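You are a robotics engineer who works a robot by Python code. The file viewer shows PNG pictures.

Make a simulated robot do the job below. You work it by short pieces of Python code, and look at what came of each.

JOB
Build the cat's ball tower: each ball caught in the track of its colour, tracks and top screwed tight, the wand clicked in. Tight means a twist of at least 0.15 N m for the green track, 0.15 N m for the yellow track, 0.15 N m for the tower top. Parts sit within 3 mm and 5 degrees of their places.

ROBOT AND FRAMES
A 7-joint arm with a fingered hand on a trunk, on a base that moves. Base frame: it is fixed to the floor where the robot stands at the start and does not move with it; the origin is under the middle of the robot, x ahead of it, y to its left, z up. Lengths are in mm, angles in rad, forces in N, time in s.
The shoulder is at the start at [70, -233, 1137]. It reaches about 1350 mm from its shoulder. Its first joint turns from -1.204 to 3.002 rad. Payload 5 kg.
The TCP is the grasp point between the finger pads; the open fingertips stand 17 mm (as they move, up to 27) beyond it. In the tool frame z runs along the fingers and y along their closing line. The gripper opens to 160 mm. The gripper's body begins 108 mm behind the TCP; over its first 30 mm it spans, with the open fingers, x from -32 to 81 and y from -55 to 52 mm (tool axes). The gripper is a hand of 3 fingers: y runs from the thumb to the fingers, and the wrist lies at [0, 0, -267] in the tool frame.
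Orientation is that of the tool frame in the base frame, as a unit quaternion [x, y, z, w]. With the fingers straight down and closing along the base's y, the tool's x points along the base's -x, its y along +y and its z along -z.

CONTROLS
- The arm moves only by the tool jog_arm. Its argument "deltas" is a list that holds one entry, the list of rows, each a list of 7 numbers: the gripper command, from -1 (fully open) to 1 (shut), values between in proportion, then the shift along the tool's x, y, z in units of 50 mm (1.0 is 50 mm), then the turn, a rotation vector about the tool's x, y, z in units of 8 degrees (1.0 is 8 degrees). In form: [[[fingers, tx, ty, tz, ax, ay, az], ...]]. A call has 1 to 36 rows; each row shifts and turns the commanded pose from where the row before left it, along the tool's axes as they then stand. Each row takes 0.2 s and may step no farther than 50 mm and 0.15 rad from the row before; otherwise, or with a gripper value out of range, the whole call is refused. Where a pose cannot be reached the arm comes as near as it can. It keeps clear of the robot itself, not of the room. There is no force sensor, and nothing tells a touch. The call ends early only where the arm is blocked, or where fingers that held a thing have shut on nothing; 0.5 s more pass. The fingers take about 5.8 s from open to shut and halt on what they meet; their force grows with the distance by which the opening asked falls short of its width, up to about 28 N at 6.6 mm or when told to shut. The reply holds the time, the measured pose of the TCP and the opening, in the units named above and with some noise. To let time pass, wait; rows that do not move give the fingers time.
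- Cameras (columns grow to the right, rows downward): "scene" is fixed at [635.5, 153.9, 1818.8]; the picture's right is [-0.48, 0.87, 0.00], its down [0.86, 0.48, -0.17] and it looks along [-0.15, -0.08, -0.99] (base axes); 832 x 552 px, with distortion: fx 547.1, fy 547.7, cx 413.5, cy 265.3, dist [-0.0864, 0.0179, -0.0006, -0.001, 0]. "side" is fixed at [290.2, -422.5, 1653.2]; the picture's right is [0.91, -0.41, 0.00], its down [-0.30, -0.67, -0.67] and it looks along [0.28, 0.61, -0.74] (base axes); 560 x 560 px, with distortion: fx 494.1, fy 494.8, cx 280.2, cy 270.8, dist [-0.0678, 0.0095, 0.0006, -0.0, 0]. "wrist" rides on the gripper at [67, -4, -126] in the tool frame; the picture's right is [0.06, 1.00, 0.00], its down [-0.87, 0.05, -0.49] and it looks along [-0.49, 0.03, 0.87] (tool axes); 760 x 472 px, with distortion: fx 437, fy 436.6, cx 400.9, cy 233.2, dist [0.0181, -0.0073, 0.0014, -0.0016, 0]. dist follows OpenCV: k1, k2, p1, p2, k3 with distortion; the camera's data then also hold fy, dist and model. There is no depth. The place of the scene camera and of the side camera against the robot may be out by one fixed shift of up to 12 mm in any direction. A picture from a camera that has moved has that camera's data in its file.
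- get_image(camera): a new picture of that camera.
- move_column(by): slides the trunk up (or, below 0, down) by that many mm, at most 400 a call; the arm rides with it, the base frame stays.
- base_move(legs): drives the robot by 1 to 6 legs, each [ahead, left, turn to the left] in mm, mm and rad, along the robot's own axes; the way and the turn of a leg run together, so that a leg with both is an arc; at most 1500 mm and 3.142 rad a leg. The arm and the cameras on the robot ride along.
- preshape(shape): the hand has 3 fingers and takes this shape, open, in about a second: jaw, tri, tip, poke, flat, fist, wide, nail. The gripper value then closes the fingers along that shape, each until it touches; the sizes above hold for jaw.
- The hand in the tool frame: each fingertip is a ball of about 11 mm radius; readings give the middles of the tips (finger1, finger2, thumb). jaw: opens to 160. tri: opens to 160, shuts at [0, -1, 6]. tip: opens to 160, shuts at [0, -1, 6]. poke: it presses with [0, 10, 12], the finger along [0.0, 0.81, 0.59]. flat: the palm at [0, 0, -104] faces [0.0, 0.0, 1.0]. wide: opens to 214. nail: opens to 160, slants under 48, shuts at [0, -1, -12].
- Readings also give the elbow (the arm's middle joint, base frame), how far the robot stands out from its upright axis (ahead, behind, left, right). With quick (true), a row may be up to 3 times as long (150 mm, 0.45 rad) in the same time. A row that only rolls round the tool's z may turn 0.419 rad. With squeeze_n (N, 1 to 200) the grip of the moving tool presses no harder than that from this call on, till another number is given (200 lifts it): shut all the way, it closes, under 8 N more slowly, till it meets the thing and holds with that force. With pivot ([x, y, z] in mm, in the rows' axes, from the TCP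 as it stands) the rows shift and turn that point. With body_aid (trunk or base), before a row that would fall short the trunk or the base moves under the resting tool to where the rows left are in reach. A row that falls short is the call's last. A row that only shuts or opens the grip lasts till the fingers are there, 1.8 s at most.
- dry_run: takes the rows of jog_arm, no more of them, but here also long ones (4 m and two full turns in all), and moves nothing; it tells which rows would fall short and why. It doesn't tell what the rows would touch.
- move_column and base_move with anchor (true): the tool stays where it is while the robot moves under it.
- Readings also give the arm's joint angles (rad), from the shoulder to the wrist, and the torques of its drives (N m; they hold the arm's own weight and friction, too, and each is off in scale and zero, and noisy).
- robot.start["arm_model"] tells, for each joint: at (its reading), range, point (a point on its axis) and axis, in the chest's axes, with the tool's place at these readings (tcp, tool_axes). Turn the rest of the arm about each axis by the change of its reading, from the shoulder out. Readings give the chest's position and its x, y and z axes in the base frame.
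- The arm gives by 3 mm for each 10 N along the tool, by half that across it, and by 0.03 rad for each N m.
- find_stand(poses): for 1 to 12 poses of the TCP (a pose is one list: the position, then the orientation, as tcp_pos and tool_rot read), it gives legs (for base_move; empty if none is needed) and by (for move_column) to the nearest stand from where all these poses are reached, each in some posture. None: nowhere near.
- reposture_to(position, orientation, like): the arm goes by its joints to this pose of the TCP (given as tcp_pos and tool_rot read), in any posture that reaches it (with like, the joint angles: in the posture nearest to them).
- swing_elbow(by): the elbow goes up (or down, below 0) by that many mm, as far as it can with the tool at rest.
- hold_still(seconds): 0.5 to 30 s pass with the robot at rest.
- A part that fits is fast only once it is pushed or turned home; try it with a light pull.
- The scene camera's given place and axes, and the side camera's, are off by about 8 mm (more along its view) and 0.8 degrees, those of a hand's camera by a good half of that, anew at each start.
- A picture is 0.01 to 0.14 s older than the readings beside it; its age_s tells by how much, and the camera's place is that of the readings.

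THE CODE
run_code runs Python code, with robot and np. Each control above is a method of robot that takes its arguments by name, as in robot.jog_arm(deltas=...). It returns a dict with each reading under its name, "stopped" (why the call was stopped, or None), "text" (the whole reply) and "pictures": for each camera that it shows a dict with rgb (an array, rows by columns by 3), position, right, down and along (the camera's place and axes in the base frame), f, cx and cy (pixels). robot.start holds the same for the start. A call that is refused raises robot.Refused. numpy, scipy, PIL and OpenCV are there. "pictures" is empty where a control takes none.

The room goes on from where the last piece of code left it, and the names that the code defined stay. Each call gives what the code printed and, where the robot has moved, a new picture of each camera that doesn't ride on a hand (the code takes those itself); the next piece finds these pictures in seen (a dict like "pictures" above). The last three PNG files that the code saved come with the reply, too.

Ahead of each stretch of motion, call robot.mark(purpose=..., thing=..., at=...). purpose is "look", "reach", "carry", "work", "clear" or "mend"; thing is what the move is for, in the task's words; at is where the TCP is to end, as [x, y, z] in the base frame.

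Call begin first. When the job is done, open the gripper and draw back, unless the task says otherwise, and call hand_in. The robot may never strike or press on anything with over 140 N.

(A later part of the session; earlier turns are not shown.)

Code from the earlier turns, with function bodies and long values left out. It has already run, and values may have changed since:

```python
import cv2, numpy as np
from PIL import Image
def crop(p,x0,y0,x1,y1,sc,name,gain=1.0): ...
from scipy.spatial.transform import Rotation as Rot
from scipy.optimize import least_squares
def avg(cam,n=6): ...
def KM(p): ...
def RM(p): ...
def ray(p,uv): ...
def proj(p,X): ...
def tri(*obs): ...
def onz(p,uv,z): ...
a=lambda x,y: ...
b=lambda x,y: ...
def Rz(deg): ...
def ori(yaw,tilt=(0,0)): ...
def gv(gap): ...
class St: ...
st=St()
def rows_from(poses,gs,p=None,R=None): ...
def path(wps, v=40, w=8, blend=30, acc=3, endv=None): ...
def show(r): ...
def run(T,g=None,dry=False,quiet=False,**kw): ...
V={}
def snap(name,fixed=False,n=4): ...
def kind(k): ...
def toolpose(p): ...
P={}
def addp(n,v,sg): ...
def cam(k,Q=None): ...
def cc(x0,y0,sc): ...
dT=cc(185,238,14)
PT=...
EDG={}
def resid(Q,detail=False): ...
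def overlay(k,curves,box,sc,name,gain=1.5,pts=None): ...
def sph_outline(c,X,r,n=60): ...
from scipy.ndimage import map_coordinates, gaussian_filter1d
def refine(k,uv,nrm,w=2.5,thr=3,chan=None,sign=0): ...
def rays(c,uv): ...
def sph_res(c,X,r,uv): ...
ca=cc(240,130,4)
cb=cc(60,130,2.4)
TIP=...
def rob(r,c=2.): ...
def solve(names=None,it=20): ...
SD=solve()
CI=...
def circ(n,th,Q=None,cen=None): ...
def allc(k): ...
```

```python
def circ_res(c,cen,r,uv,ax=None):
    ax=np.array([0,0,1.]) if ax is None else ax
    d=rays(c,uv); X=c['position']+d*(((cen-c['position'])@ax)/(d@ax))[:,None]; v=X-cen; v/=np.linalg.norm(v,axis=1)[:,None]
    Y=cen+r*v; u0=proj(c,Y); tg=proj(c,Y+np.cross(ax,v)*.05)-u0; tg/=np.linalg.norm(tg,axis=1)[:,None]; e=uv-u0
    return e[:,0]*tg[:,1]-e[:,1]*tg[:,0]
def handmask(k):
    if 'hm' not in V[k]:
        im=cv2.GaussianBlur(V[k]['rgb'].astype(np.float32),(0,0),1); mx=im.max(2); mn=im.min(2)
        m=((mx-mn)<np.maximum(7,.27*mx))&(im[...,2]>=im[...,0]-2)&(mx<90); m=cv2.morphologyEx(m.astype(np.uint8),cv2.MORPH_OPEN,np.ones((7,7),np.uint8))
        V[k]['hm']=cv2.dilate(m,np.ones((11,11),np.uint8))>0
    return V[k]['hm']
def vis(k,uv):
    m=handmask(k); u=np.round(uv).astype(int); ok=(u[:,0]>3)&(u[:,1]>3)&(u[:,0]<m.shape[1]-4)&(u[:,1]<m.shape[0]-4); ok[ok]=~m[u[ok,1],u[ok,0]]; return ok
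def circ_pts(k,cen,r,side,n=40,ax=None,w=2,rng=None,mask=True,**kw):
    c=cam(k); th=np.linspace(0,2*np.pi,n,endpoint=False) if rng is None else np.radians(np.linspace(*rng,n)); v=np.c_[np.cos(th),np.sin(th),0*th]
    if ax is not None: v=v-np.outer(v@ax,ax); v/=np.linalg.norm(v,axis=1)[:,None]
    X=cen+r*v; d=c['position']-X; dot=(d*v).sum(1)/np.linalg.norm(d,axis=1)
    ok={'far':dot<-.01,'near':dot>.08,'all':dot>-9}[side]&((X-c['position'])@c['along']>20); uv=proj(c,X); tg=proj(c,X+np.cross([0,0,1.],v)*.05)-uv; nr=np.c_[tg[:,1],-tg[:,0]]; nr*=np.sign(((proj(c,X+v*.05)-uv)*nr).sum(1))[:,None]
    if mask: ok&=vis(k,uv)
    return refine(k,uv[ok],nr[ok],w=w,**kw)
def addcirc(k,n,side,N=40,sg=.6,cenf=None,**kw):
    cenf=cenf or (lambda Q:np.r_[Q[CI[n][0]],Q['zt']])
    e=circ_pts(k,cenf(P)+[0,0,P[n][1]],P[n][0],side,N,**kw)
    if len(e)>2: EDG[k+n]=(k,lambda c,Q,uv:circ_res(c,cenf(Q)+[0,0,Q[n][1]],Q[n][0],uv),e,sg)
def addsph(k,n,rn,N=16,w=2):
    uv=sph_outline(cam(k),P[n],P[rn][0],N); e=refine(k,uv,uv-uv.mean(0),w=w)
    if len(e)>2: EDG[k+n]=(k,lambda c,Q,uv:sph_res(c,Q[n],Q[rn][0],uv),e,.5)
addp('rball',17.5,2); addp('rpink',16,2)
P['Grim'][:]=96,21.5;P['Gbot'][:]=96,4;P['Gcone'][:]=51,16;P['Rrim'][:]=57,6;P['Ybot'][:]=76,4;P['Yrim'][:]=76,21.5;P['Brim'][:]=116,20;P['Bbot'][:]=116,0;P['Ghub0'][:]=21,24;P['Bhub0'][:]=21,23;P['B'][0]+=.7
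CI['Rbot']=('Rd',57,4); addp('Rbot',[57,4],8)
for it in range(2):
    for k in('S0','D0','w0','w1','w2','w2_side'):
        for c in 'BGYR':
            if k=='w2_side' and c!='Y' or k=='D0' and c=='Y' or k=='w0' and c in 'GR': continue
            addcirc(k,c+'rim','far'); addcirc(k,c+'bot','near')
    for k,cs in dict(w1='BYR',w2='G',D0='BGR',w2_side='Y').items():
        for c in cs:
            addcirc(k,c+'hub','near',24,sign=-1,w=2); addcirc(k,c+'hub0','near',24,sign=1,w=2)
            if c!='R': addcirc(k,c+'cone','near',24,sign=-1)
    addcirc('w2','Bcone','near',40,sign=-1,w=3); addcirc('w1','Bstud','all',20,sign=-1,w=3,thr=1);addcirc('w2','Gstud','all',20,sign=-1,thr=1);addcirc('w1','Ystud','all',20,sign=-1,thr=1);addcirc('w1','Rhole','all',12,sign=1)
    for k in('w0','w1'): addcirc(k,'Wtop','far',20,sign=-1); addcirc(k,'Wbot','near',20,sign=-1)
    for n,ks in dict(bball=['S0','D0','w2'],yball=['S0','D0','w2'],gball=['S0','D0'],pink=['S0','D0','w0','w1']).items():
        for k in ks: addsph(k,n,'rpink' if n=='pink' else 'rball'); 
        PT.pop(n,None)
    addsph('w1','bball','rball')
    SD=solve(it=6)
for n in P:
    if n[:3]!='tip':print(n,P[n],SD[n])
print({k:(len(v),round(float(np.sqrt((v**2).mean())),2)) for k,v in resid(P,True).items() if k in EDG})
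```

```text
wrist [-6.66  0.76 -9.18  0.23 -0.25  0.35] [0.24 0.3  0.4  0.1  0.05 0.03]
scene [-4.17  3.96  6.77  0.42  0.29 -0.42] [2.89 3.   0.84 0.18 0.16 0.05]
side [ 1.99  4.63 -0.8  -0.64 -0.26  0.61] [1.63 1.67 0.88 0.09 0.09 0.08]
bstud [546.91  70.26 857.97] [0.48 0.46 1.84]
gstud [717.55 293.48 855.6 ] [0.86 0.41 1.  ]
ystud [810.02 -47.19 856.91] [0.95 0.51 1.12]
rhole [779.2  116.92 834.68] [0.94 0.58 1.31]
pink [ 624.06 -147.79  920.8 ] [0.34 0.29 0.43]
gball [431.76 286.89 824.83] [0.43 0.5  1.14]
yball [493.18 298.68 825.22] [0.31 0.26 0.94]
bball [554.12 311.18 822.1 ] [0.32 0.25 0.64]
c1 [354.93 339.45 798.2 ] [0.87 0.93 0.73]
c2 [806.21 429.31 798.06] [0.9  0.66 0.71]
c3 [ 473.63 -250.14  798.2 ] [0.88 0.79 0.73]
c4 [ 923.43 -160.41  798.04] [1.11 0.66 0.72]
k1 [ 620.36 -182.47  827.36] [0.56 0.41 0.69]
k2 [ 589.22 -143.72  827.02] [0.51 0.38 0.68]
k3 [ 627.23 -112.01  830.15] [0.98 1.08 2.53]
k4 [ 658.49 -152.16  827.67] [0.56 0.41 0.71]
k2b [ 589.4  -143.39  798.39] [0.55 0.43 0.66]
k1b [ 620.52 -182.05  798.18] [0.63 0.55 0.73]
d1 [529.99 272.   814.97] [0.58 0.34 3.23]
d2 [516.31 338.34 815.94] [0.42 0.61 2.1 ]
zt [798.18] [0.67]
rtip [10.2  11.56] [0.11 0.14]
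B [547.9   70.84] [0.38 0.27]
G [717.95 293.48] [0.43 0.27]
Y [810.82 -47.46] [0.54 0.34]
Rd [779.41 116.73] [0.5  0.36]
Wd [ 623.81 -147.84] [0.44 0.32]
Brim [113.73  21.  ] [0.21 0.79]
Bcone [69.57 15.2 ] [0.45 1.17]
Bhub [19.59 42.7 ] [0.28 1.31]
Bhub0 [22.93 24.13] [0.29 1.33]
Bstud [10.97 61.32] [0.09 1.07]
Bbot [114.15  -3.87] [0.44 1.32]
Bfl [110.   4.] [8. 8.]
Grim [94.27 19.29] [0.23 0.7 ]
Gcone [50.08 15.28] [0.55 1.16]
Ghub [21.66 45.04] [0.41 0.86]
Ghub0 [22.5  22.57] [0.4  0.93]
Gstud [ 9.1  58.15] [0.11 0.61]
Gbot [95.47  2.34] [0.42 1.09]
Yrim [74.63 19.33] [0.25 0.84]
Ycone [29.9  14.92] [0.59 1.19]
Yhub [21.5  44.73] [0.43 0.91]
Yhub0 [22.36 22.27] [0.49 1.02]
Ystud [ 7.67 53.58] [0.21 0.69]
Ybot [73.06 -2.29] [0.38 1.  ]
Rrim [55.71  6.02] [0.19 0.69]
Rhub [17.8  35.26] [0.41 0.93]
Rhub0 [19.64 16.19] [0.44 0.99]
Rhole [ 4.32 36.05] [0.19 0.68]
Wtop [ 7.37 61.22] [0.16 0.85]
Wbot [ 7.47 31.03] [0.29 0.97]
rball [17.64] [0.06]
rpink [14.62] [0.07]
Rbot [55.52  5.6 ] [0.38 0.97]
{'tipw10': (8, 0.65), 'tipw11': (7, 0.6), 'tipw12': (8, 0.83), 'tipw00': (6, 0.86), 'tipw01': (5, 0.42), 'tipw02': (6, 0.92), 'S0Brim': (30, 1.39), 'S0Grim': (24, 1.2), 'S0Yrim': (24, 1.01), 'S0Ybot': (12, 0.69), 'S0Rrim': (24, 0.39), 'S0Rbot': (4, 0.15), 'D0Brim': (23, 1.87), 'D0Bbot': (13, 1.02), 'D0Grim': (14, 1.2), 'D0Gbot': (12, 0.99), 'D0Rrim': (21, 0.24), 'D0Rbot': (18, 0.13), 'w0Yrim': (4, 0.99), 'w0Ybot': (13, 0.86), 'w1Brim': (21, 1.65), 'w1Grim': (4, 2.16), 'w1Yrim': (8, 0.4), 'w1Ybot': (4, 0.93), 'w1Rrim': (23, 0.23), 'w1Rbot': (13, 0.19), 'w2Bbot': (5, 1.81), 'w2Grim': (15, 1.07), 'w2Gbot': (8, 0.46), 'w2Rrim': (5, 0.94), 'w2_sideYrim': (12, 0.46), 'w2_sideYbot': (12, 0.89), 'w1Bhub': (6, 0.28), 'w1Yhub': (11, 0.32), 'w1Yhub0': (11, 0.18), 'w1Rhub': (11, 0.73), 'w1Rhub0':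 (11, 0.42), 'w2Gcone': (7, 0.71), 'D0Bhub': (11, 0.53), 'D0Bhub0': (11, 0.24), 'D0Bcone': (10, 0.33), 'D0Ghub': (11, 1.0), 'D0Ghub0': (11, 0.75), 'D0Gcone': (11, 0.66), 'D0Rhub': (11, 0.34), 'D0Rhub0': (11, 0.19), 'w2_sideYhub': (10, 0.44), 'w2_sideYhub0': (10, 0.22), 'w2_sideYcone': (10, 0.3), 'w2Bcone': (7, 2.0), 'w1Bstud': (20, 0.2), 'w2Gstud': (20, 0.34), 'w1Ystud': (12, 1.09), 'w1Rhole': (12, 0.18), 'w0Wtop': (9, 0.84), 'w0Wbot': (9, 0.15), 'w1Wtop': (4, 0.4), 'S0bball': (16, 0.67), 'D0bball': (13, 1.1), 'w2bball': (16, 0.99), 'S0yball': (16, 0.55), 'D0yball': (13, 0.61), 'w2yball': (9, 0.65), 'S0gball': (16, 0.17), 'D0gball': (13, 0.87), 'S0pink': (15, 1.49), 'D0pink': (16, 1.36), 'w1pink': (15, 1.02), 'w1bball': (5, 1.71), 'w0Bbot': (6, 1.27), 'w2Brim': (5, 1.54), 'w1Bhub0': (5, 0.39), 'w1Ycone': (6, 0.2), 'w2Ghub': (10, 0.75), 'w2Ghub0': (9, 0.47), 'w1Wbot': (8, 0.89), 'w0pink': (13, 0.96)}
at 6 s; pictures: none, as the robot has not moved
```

```python
CH={'B':(1,0,-.35),'G':(1,-.45,0),'Y':(0,-.25,1),'R':(-.3,1,0)}
for it in range(2):
    for k in('S0','D0','w0','w1','w2','w2_side'):
        for c in 'BGY':
            if k=='w2_side' and c!='Y' or k=='D0' and c=='Y' or k=='w0' and c in 'GR': continue
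            EDG.pop(k+c+'rim',None);EDG.pop(k+c+'bot',None)
            ch={'B':(1,0,-1),'G':(1,-1,0),'Y':(-.5,-.5,1)}[c]
            addcirc(k,c+'rim','far',chan=ch,sign=1,w=3,thr=2); addcirc(k,c+'bot','near',chan=CH[c],sign=1,w=3,thr=2)
    SD=solve(it=6)
for n in P:
    if n[:3]!='tip' and n[0] not in 'ck':print(n,P[n],SD[n])
print({k:(len(v),round(float(np.sqrt((v**2).mean())),2)) for k,v in resid(P,True).items() if k in EDG and np.sqrt((v**2).mean())>.7})
ux=P['bball'][:2]-P['gball'][:2]; ux/=np.linalg.norm(ux); uy=np.array([-ux[1],ux[0]]); print(np.degrees(np.arctan2(ux[1],ux[0])))
crop(V['w1'],680,0,760,190,6,'a.png',1.2); crop(V['w2'],355,0,525,190,6,'b.png',1.5)
```

```text
wrist [-6.7   0.99 -9.2   0.32 -0.24  0.36] [0.23 0.29 0.4  0.09 0.04 0.03]
scene [-4.65  3.93 11.91  0.37  0.32 -0.34] [2.79 2.86 0.8  0.17 0.16 0.05]
side [-2.37  6.65  3.04 -0.62 -0.02  0.36] [1.56 1.62 0.82 0.09 0.09 0.08]
bstud [547.03  70.57 855.66] [0.47 0.46 1.83]
gstud [717.56 293.3  855.13] [0.82 0.4  0.97]
ystud [809.02 -46.96 857.33] [0.93 0.49 1.11]
rhole [778.59 116.73 834.76] [0.93 0.57 1.31]
pink [ 623.79 -147.59  920.77] [0.33 0.27 0.43]
gball [432.37 286.75 821.17] [0.42 0.49 1.12]
yball [493.46 298.98 821.29] [0.31 0.26 0.93]
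bball [554.24 311.22 821.11] [0.31 0.24 0.62]
d1 [530.47 271.84 810.73] [0.58 0.34 3.24]
d2 [516.6  339.18 811.72] [0.41 0.61 2.1 ]
zt [797.74] [0.68]
rtip [10.21 11.55] [0.11 0.14]
B [547.27  70.6 ] [0.37 0.25]
G [717.51 293.44] [0.39 0.26]
Y [809.56 -47.41] [0.49 0.32]
Rd [778.96 116.62] [0.48 0.34]
Wd [ 623.49 -147.8 ] [0.42 0.3 ]
Brim [115.03  20.37] [0.18 0.74]
Bcone [70.07 16.16] [0.45 1.2 ]
Bhub [19.01 41.16] [0.27 1.31]
Bhub0 [22.37 22.64] [0.28 1.33]
Bstud [10.89 63.83] [0.09 1.05]
Bbot [115.79   0.32] [0.36 1.14]
Bfl [110.   4.] [8. 8.]
Grim [95.34 18.59] [0.19 0.67]
Gcone [49.8  15.18] [0.54 1.13]
Ghub [21.59 45.35] [0.41 0.85]
Ghub0 [22.39 22.74] [0.39 0.91]
Gstud [ 9.08 58.68] [0.11 0.59]
Gbot [94.34  0.72] [0.41 1.08]
Yrim [75.04 19.67] [0.24 0.82]
Ycone [29.92 16.28] [0.59 1.18]
Yhub [21.43 45.88] [0.42 0.9 ]
Yhub0 [22.3 23.5] [0.49 1.01]
Ystud [ 7.62 54.66] [0.21 0.68]
Ybot [70.83 -4.37] [0.34 0.87]
Rrim [55.54  6.39] [0.19 0.67]
Rhub [17.78 35.55] [0.41 0.93]
Rhub0 [19.62 16.49] [0.44 0.99]
Rhole [ 4.31 36.43] [0.19 0.68]
Wtop [ 7.35 61.72] [0.16 0.86]
Wbot [ 7.49 31.56] [0.29 0.98]
rball [17.67] [0.06]
rpink [14.59] [0.07]
Rbot [55.35  5.68] [0.38 0.97]
{'tipw12': (8, 0.82), 'tipw00': (6, 0.87), 'tipw02': (6, 0.92), 'w2Rrim': (5, 0.96), 'w1Rhub': (11, 0.74), 'w2Bcone': (7, 1.99), 'w1Ystud': (12, 1.1), 'w0Wtop': (9, 0.83), 'D0bball': (13, 0.75), 'w2bball': (16, 0.96), 'w2yball': (9, 0.77), 'D0gball': (13, 0.88), 'S0pink': (15, 1.16), 'D0pink': (16, 1.26), 'w1pink': (15, 1.03), 'w1bball': (5, 1.56), 'w2Ghub': (10, 0.72), 'w1Wbot': (8, 0.9), 'w0pink': (13, 0.96), 'S0Ybot': (12, 2.09), 'w0Bbot': (7, 0.76), 'w0Ybot': (13, 1.25), 'w1Grim': (5, 1.28), 'w1Ybot': (7, 1.15), 'w2Brim': (6, 2.4), 'w2Ybot': (4, 3.15), 'w2_sideYbot': (17, 1.41)}
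11.35197210628647
at 6 s; pictures: a.png, b.png
```

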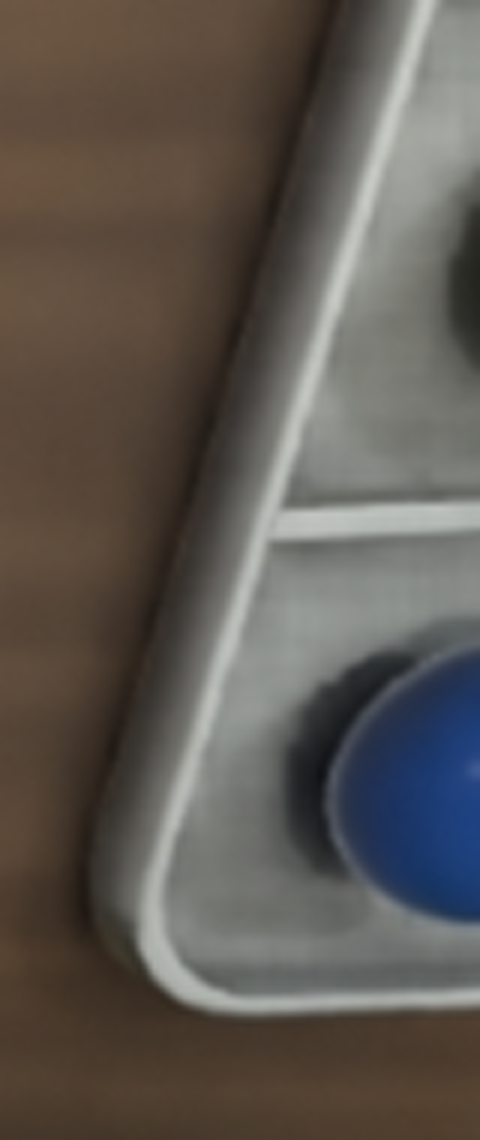

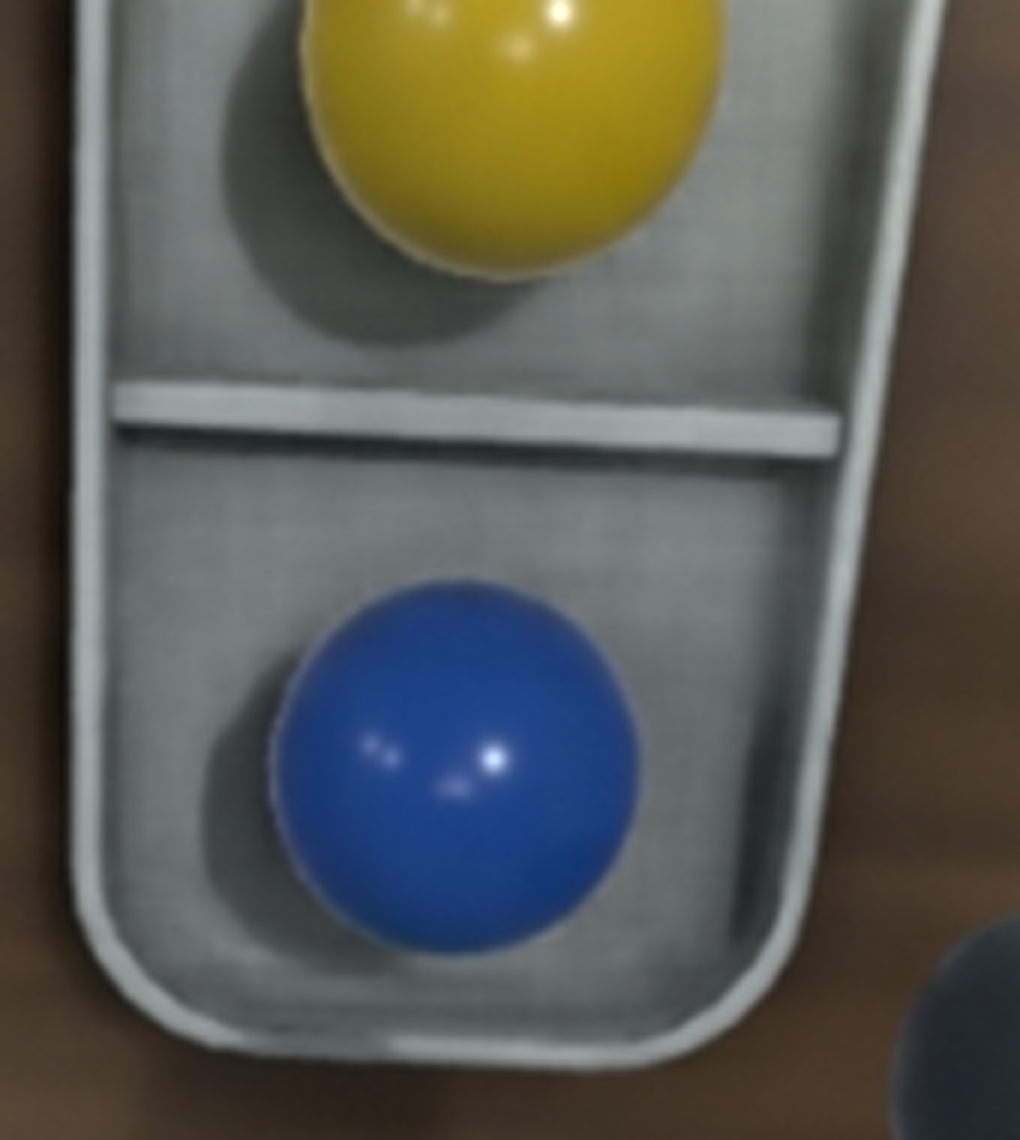

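```python
for k in['w2Brim','w2Ybot','S0Ybot','w2Bcone','w1Grim','w1Ystud','w2_sideYbot','w0Ybot','w1Ybot']: EDG.pop(k,None)
SD=solve(it=5)
t1=cc(680,0,6); t2=cc(355,0,6)
for z in(808,810,812,814,816):
    f=lambda k,u:round(float((onz(cam(k),u,z)[:2]-P['yball'][:2])@uy),1)
    print(z,[f('w1',t1(*u)) for u in[(428,0),(262,530),(180,800)]],[f('w2',t2(*u)) for u in[(92,100),(88,800),(918,100),(815,800)]],[f('D0',dT(*u)) for u in[(620,688),(930,520),(395,420),(710,248)]])
for n in('zt','B','G','bball','gball','yball','Brim'): print(n,P[n])
# lowest ball height above the floor, for hand yaw/tilt relative to the channel
def clear(Rin,Rout,tipsrel,rb,yaw,tx,ty):
    # local frame: X radial outward, Y tangent ; heights over part bottom
    prof=np.r_[[[r,20.] for r in np.linspace(Rout-4,Rout,5)],[[r,15.5+(Rin-r)*7/(Rin-22)] for r in np.linspace(22,Rin,30)],[[22,z] for z in np.linspace(22,45,12)]]
    Rr=ori(yaw,(tx,ty)); T=Rr.apply(tipsrel)+[rb,0,0]; rr=np.hypot(T[:,0],T[:,1]); zmin=0
    for r,z,rad in zip(rr,T[:,2],(10.5,10.5,11.6)):
        d=np.abs(prof[:,0]-r); ok=d<rad
        if ok.any(): zmin=max(zmin,(prof[ok,1]+np.sqrt(rad**2-d[ok]**2)).max()-z)
    return zmin
tr=np.array([[15,23,-3],[-15,23,-3],[0,-29,-4]])
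for ty in(0,-10,-20):
    print(ty,[round(clear(70,115,tr,89.5,yw,0,ty),1) for yw in(-10,0,10,15,20,30)])
```

```text
808 [-31.0, -31.3, -31.1] [-36.4, -36.2, 38.4, 38.4] [-32.9, -32.4, 37.3, 39.6]
810 [-32.4, -32.7, -32.5] [-36.3, -36.1, 38.0, 38.0] [-34.4, -33.9, 35.6, 38.0]
812 [-33.8, -34.1, -33.9] [-36.1, -36.0, 37.5, 37.6] [-35.9, -35.4, 33.9, 36.3]
814 [-35.2, -35.5, -35.3] [-36.0, -35.8, 37.1, 37.1] [-37.5, -36.9, 32.2, 34.6]
816 [-36.6, -36.9, -36.7] [-35.9, -35.7, 36.7, 36.7] [-39.0, -38.4, 30.5, 32.9]
zt [798.07]
B [547.8   70.89]
G [717.39 293.56]
bball [554.38 311.28 821.25]
gball [432.67 286.65 821.28]
yball [493.65 299.03 821.31]
Brim [115.2   19.92]
0 [np.float64(27.5), np.float64(26.7), np.float64(24.3), np.float64(22.9), np.float64(24.5), np.float64(26.9)]
-10 [np.float64(24.2), np.float64(23.8), np.float64(25.8), np.float64(26.5), np.float64(27.1), np.float64(28.0)]
-20 [np.float64(20.8), np.float64(24.8), np.float64(29.0), np.float64(30.0), np.float64(30.8), np.float64(32.2)]
at 6 s; pictures: none, as the robot has not moved
```

```python
def actual():
    p=robot.get_image(camera='wrist')['pictures']['wrist']; return toolpose(p)
def off():
    t,R=actual(); return t-st.p
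def rep():
    t,R=actual(); print('actual',t,'off',t-st.p,'roterr',np.degrees((Rot.from_matrix(R)*st.R.inv()).as_rotvec())); return t,R
def fitsph(k,X,r=17.65,w=4,N=40):
    c=cam(k); X=np.array(X,float)
    for ww in(w,w,2):
        uv=sph_outline(c,X,r,N); ok=vis(k,uv); e=refine(k,uv[ok],(uv-uv.mean(0))[ok],w=ww)
        s_=least_squares(lambda x:sph_res(c,x,r,e),X,loss='soft_l1',f_scale=.5); X=s_.x
    t,R=toolpose(V[k]); print('sphere',X,'in tool',R.T@(X-t),len(e),np.sqrt((s_.fun**2).mean())); return X
tg=P['bball']+ori(11).apply([0,-2.5,0]); tg[2]=831.3; o=off(); print(tg,o)
robot.mark(purpose='reach',thing='blue ball',at=list(map(float,tg)))
run(path([np.r_[(tg-o)[:2],880,11],np.r_[tg-o,11]],v=25),g=gv(44)); rep()
snap('w3'); fitsph('w3',P['bball'])
```

```text
[554.86 308.82 831.3 ] [-0.19  2.   -0.72]
t 8.2 pos [555.8, 307.7, 832.2] err [0.75 0.87 0.18] roterr [-0.35  0.08  0.02] yaw 11.0 gap 43.8 stop None
   q [2.063, -0.208, -1.939, 1.761, -1.023, 0.386, 1.796] tau [48.17, 15.85, 12.06, -9.23, -0.38, -0.12, -0.09]
   tips [[15.6, 33.4, 5.7], [-14.7, 32.7, 6.4], [-0.3, -33.2, 4.8]] elbow [554.5, -81.5, 1382.7] chest [3.9, -0.3, 1135.5]
actual [554.04 307.05 830.68] off [-1.01  0.23 -1.35] roterr [-0.44  0.    0.  ]
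Traceback (most recent call last):
  File "code14", line 12, in fitsph
    s_=least_squares(lambda x:sph_res(c,x,r,e),X,loss='soft_l1',f_scale=.5); X=s_.x
  File "code14", line 12, in <lambda>
    s_=least_squares(lambda x:sph_res(c,x,r,e),X,loss='soft_l1',f_scale=.5); X=s_.x
                              ~~~~~~~^^^^^^^^^
  File "code9", line 21, in sph_res
    d=X-c['position']; L=np.linalg.norm(d); return (np.arccos(np.clip(rays(c,uv)@d/L,-1,1))-np.arcsin(r/L))*c['f']
                                                                      ~~~~^^^^^^
  File "code9", line 18, in rays
    n=cv2.undistortPoints(np.array(uv,float).reshape(-1,1,2),KM(c),np.array(c['dist'],float))[:,0]
      ~~~~~~~~~~~~~~~~~~~^^^^^^^^^^^^^^^^^^^^^^^^^^^^^^^^^^^^^^^^^^^^^^^^^^^^^^^^^^^^^^^^^^^^
cv2.error: OpenCV(4.12.0) /io/opencv/modules/calib3d/src/undistort.dispatch.cpp:347: error: (-215:Assertion failed) CV_IS_MAT(_src) && CV_IS_MAT(_dst) && (_src->rows == 1 || _src->cols == 1) && (_dst->rows == 1 || _dst->cols == 1) && _src->cols + _src->rows - 1 == _dst->rows + _dst->cols - 1 && (CV_MAT_TYPE(_src->type) == CV_32FC2 || CV_MAT_TYPE(_src->type) == CV_64FC2) && (CV_MAT_TYPE(_dst->type) == CV_32FC2 || CV_MAT_TYPE(_dst->type) == CV_64FC2) in function 'cvUndistortPointsInternal'
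at 8 s; pictures: scene, side, w.png
```

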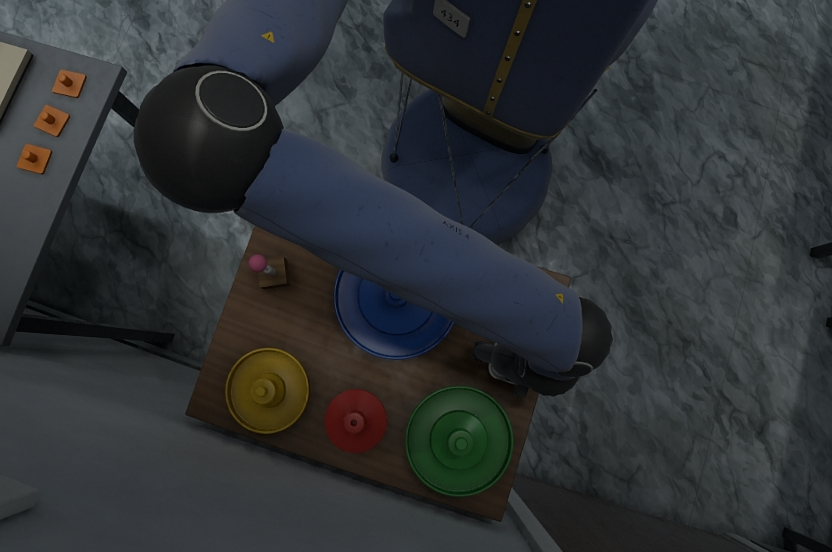

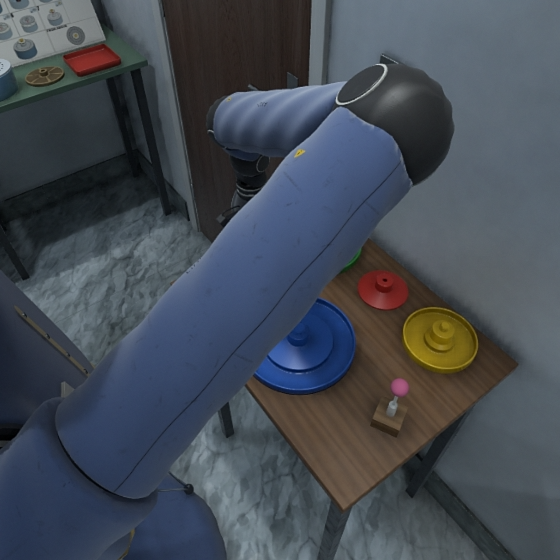

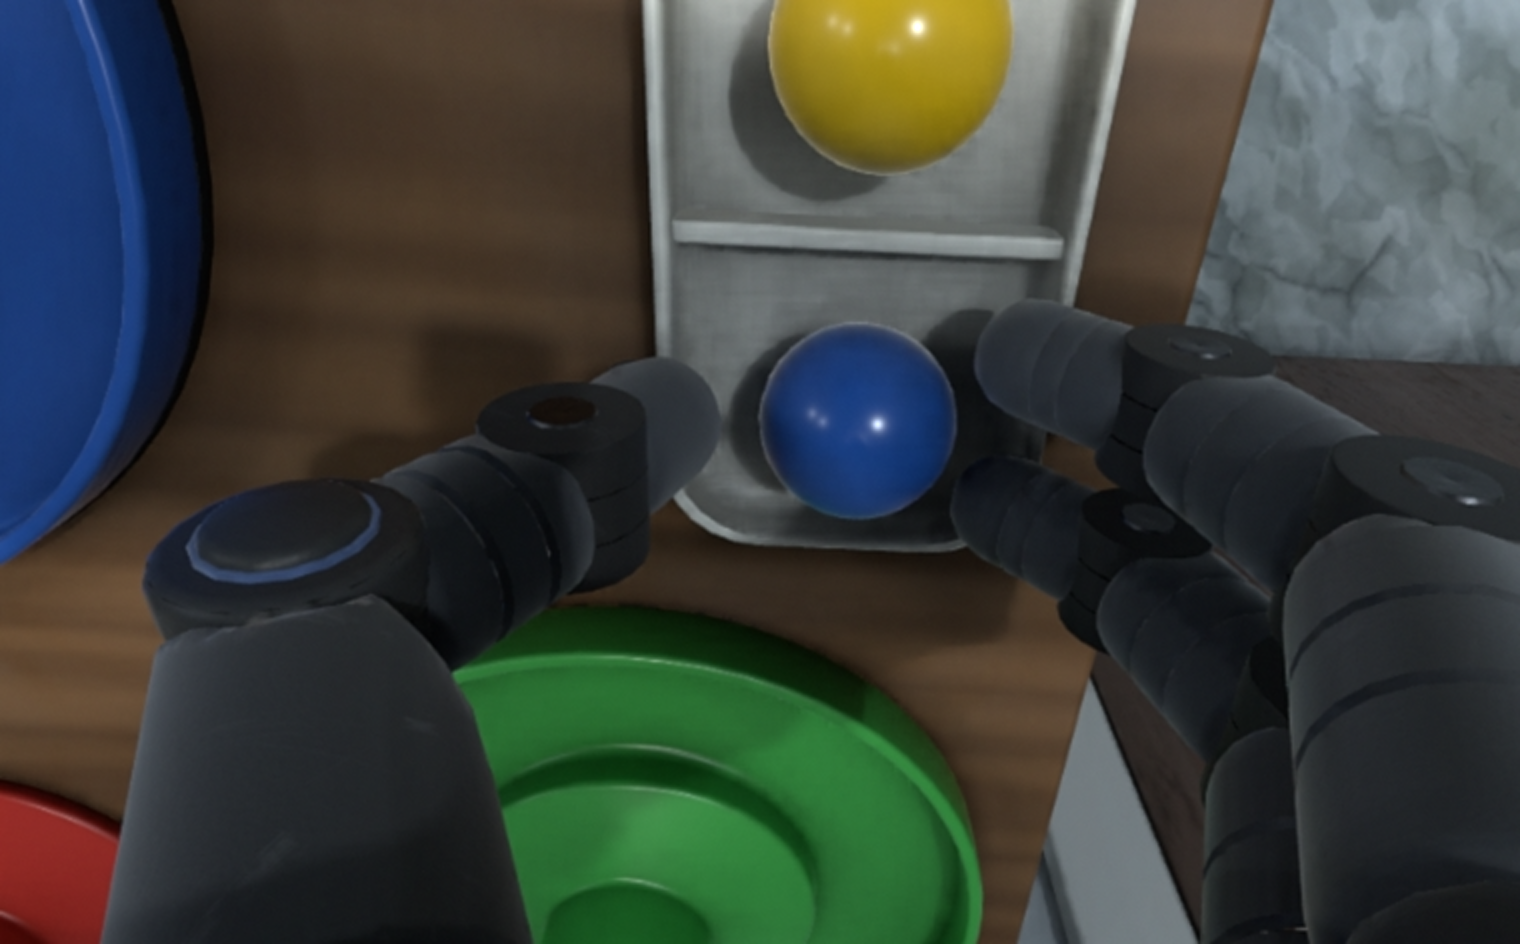

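```python
def fitsph(k,X,r=17.6,w=5,N=40,mask=False,**kw):
    c=cam(k); X=np.array(X,float)
    for ww in(w,w,2):
        uv=sph_outline(c,X,r,N); ok=vis(k,uv) if mask else np.ones(N,bool); e=refine(k,uv[ok],(uv-uv.mean(0))[ok],w=ww,**kw)
        s_=least_squares(lambda x:sph_res(c,x,r,e),X,loss='cauchy',f_scale=.7); X=s_.x
    t,R=toolpose(V[k]); print('sphere',X,'in tool',R.T@(X-t),len(e),np.sqrt((s_.fun**2).mean())); return X
fitsph('w3',P['bball']); fitsph('w3',P['yball']); fitsph('w2',P['bball']);fitsph('w2',P['yball'])
print(P['bball'],P['yball'])
overlay('w3',allc('w3')+[sph_outline(cam('w3'),P[n],17.6) for n in('bball','yball')],(0,0,600,472),3,'a.png')
```

```text
sphere [551.96 309.4  823.98] in tool [1.58 2.75 6.67] 40 0.798442988528676
sphere [492.5  297.38 822.93] in tool [62.24  2.31  7.82] 24 0.3675796159276739
sphere [553.95 310.98 822.97] in tool [  0.93   9.98 116.26] 40 0.5145929176359861
sphere [493.21 298.62 826.21] in tool [ 62.91   9.29 113.12] 22 0.38172300968187345
[554.38 311.28 821.25] [493.65 299.03 821.31]
at 8 s; pictures: a.png
```

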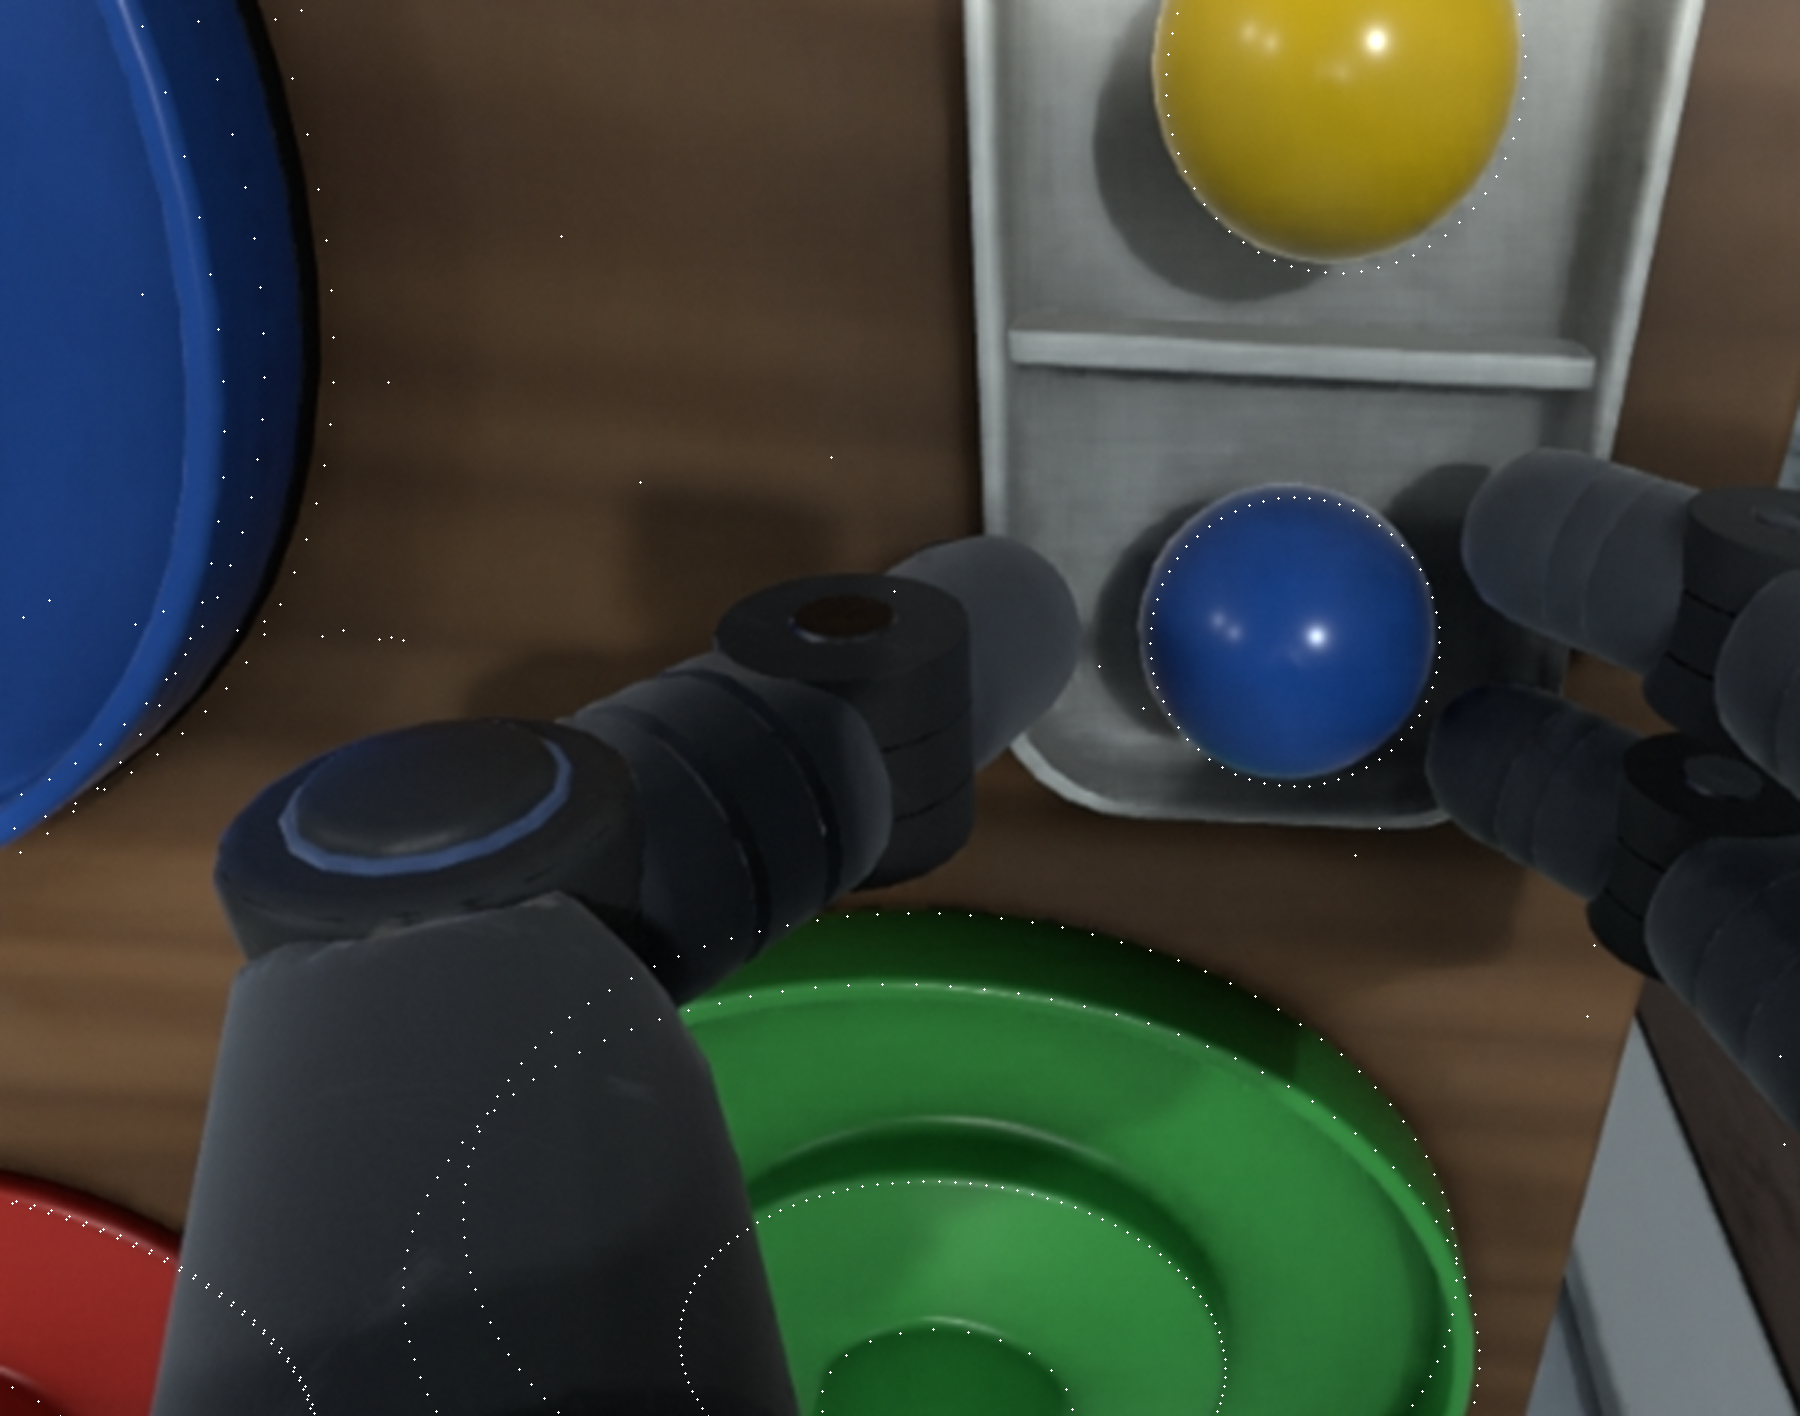

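```python
def here(n=1): return np.array([np.r_[st.p,st.yaw,st.tilt]]*n)
run(here(),g=1,squeeze_n=10); rep()
snap('w4'); fitsph('w4',P['bball']+[-1,-1,1],chan=(1,0,-1),sign=1)
```

```text
t 9.8 pos [555.9, 307.7, 832.3] err [0.85 0.87 0.28] roterr [-0.34 -0.03  0.02] yaw 11.0 gap 26.6 stop None
   q [2.063, -0.208, -1.939, 1.761, -1.023, 0.384, 1.796] tau [48.06, 16.37, 12.01, -9.65, -0.28, -0.07, -0.08]
   tips [[15.4, 22.5, 6.0], [-15.8, 22.2, 6.7], [-0.7, -26.2, 4.3]] elbow [554.5, -81.5, 1382.7] chest [3.9, -0.3, 1135.5]
actual [554.13 307.03 830.83] off [-0.92  0.2  -1.19] roterr [-0.41 -0.04  0.01]
sphere [553.59 307.82 820.48] in tool [ 0.37  0.96 10.35] 30 0.7421597259358728
at 10 s; pictures: scene, side, w.png
```

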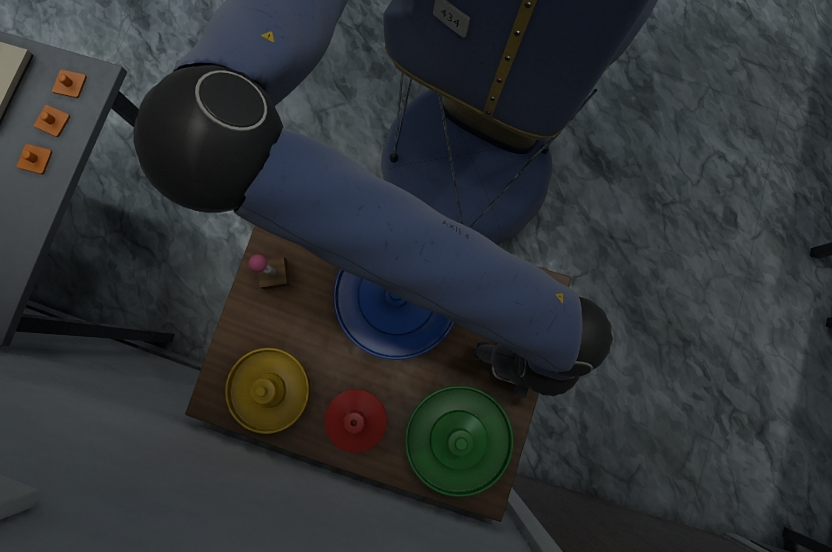

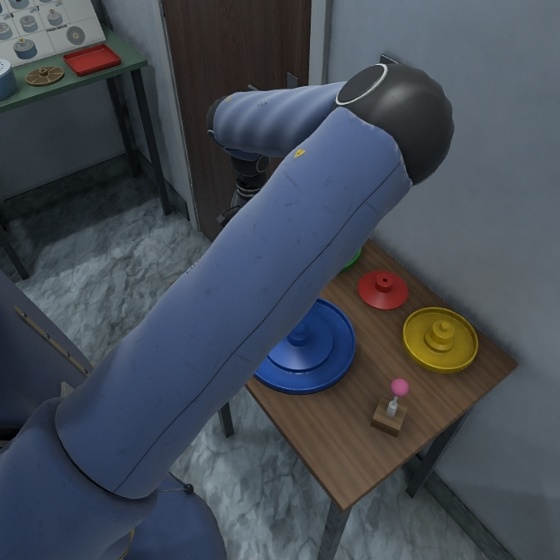

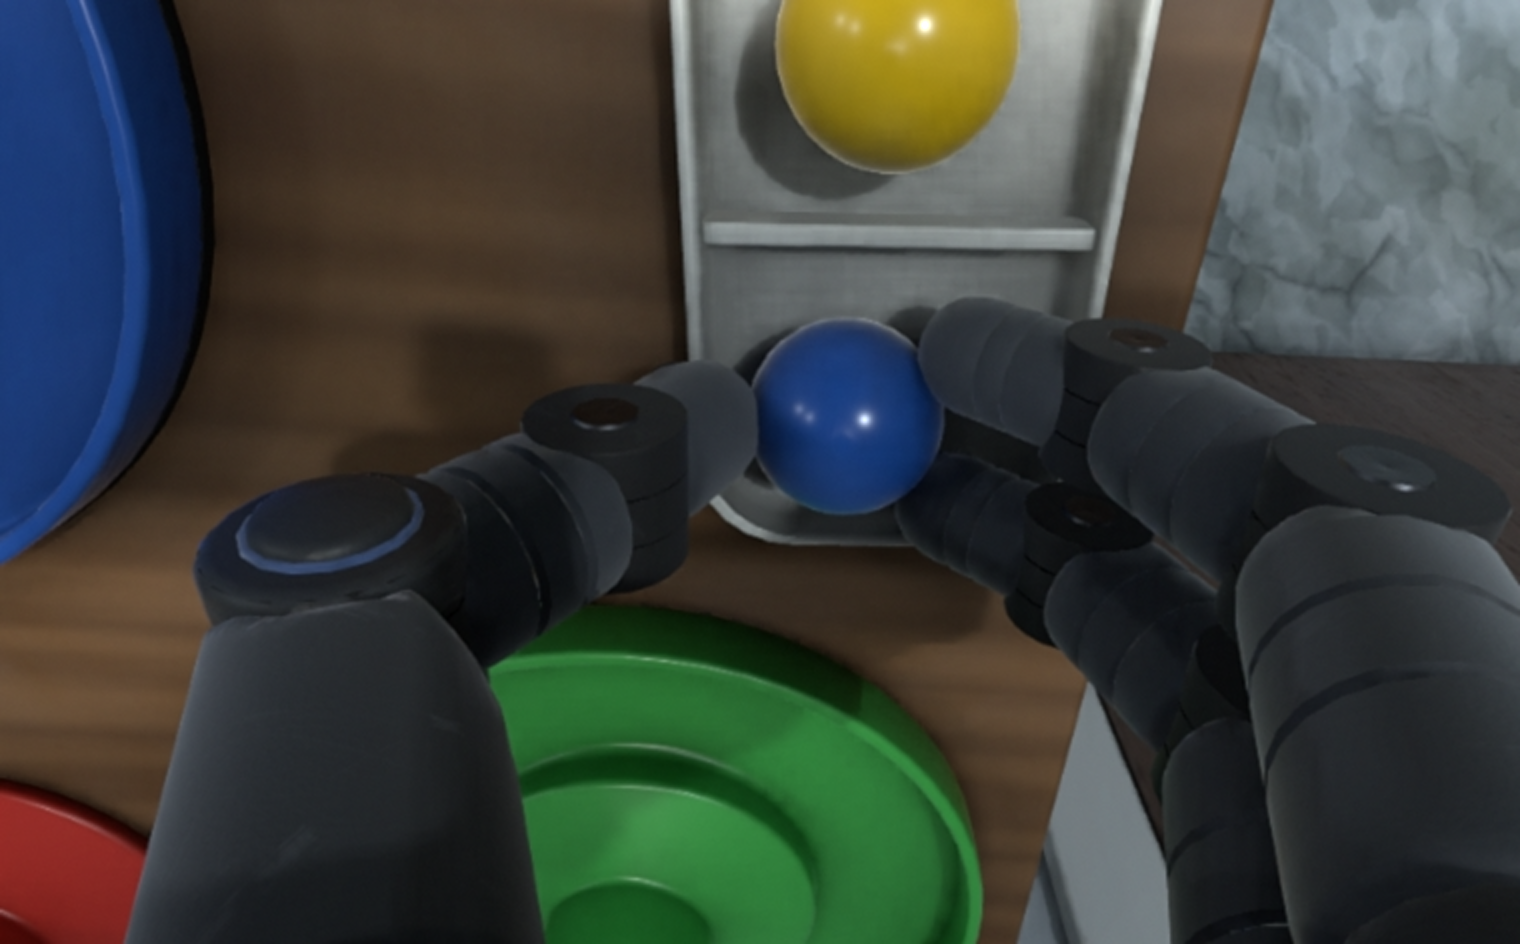

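```python
def ballplace(cen,rb,phi,yaw,zball,bt=(.5,1,9)):
    return np.r_[cen+rb*np.array([np.cos(np.radians(phi)),np.sin(np.radians(phi))]),zball]-ori(yaw).apply(bt)
tg=ballplace(P['B'],89.5,75,90,798+26); print(tg)
robot.mark(purpose='carry',thing='blue ball',at=list(map(float,tg)))
run(path([np.r_[st.p[:2],880,15],np.r_[tg[:2],880,86],np.r_[tg,90]],v=25,blend=30),g=1); rep()
snap('w5',True); t,R=toolpose(V['w5']); X=fitsph('w5',t+R@[.5,1,9]); print(np.linalg.norm(X[:2]-P['B']))
```

```text
[571.97 157.84 833.  ]
t 13.8 pos [571.1, 159.7, 833.3] err [-0.87  1.86  0.3 ] roterr [-0.16  0.   -0.08] yaw 90.0 gap 26.2 stop None
   q [2.22, -0.035, -2.149, 2.005, -0.784, 0.367, 0.424] tau [45.95, 10.83, 9.01, -10.03, -0.02, -0.25, -0.14]
   tips [[14.3, 22.0, 5.7], [-15.8, 22.2, 6.7], [-0.1, -26.5, 5.4]] elbow [526.6, -180.5, 1461.0] chest [4.7, -1.2, 1136.0]
actual [571.73 161.05 832.92] off [-0.24  3.21 -0.08] roterr [-0.25  0.11  0.03]
sphere [571.38 158.58 826.28] in tool [2.45 0.34 6.65] 31 0.6144454056954385
90.79688353364396
at 14 s; pictures: scene, side, w.png
```

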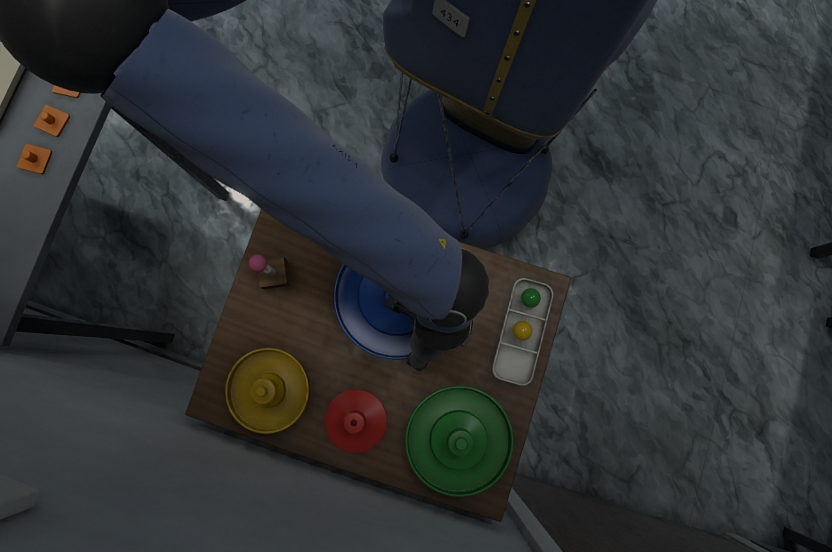

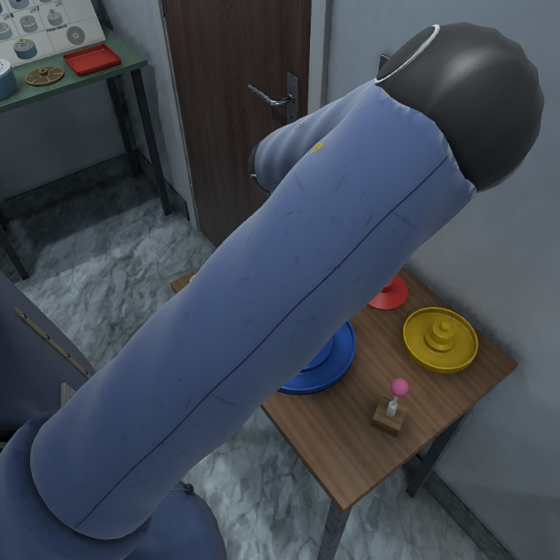

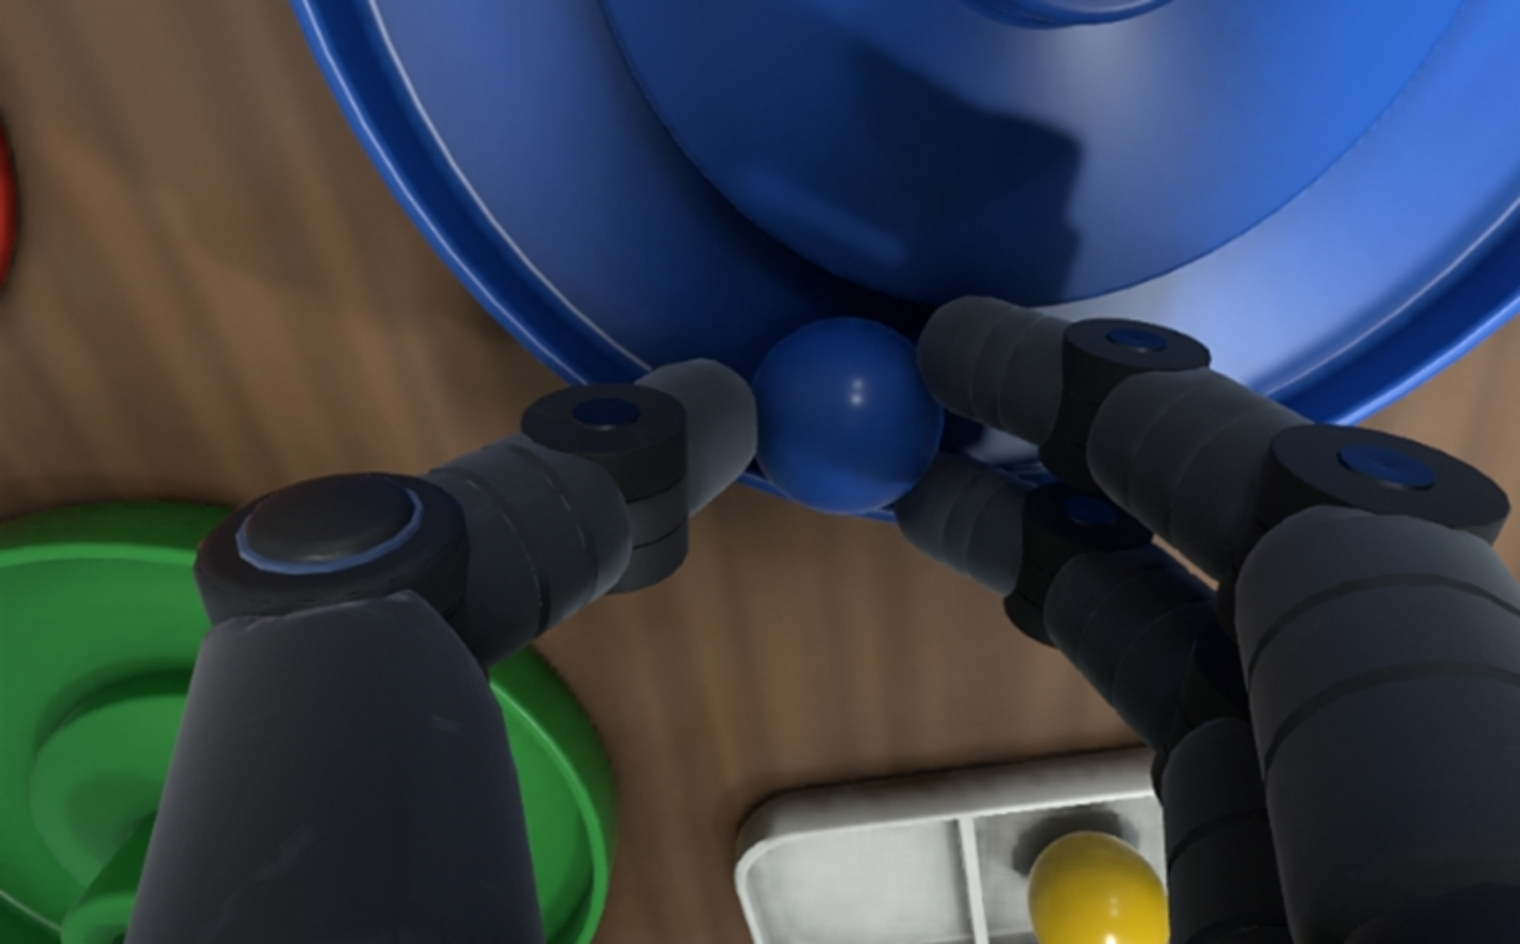

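```python
robot.mark(purpose='clear',thing='blue ball',at=[float(st.p[0]),float(st.p[1]),890.])
run(here(),g=gv(40),quiet=True)
tg=np.r_[P['G'],838.5]-ori(262).apply([0,1.5,0])
robot.mark(purpose='reach',thing='green track',at=list(map(float,tg)))
T=path([np.r_[st.p[:2],862,90],np.r_[st.p[:2]+[10,10],915,115],np.r_[tg[:2],915,250],np.r_[tg[:2],895,262]],v=25,w=8.4,blend=25,acc=2)
run(T,dry=True)
run(T,g=[gv(40)]*3+[gv(60)]*(len(T)-3)); rep()
snap('w6',True)
```

```text
24 every row is in reach
fingertips at the last pose, as now bent (base frame): [[747.0, 306.0, 890.0], [743.0, 276.0, 890.0], [687.0, 299.0, 891.0]]
t 22.0 pos [717.0, 295.2, 896.0] err [1.1  1.43 1.  ] roterr [-0.01 -0.16 -0.03] yaw 262.0 gap 59.0 stop None
   q [2.243, -0.265, -2.236, 1.489, -0.749, 0.698, -2.738] tau [51.0, 21.59, 6.94, -16.0, -0.28, -0.09, -0.12]
   tips [[15.5, 40.5, 6.4], [-15.8, 39.4, 6.6], [0.2, -41.3, 5.3]] elbow [502.9, -57.9, 1452.6] chest [5.3, -0.1, 1136.8]
actual [716.67 295.48 896.86] off [0.77 1.71 1.86] roterr [-0.15 -0.22  0.04]
at 22 s; pictures: scene, side, w.png
```

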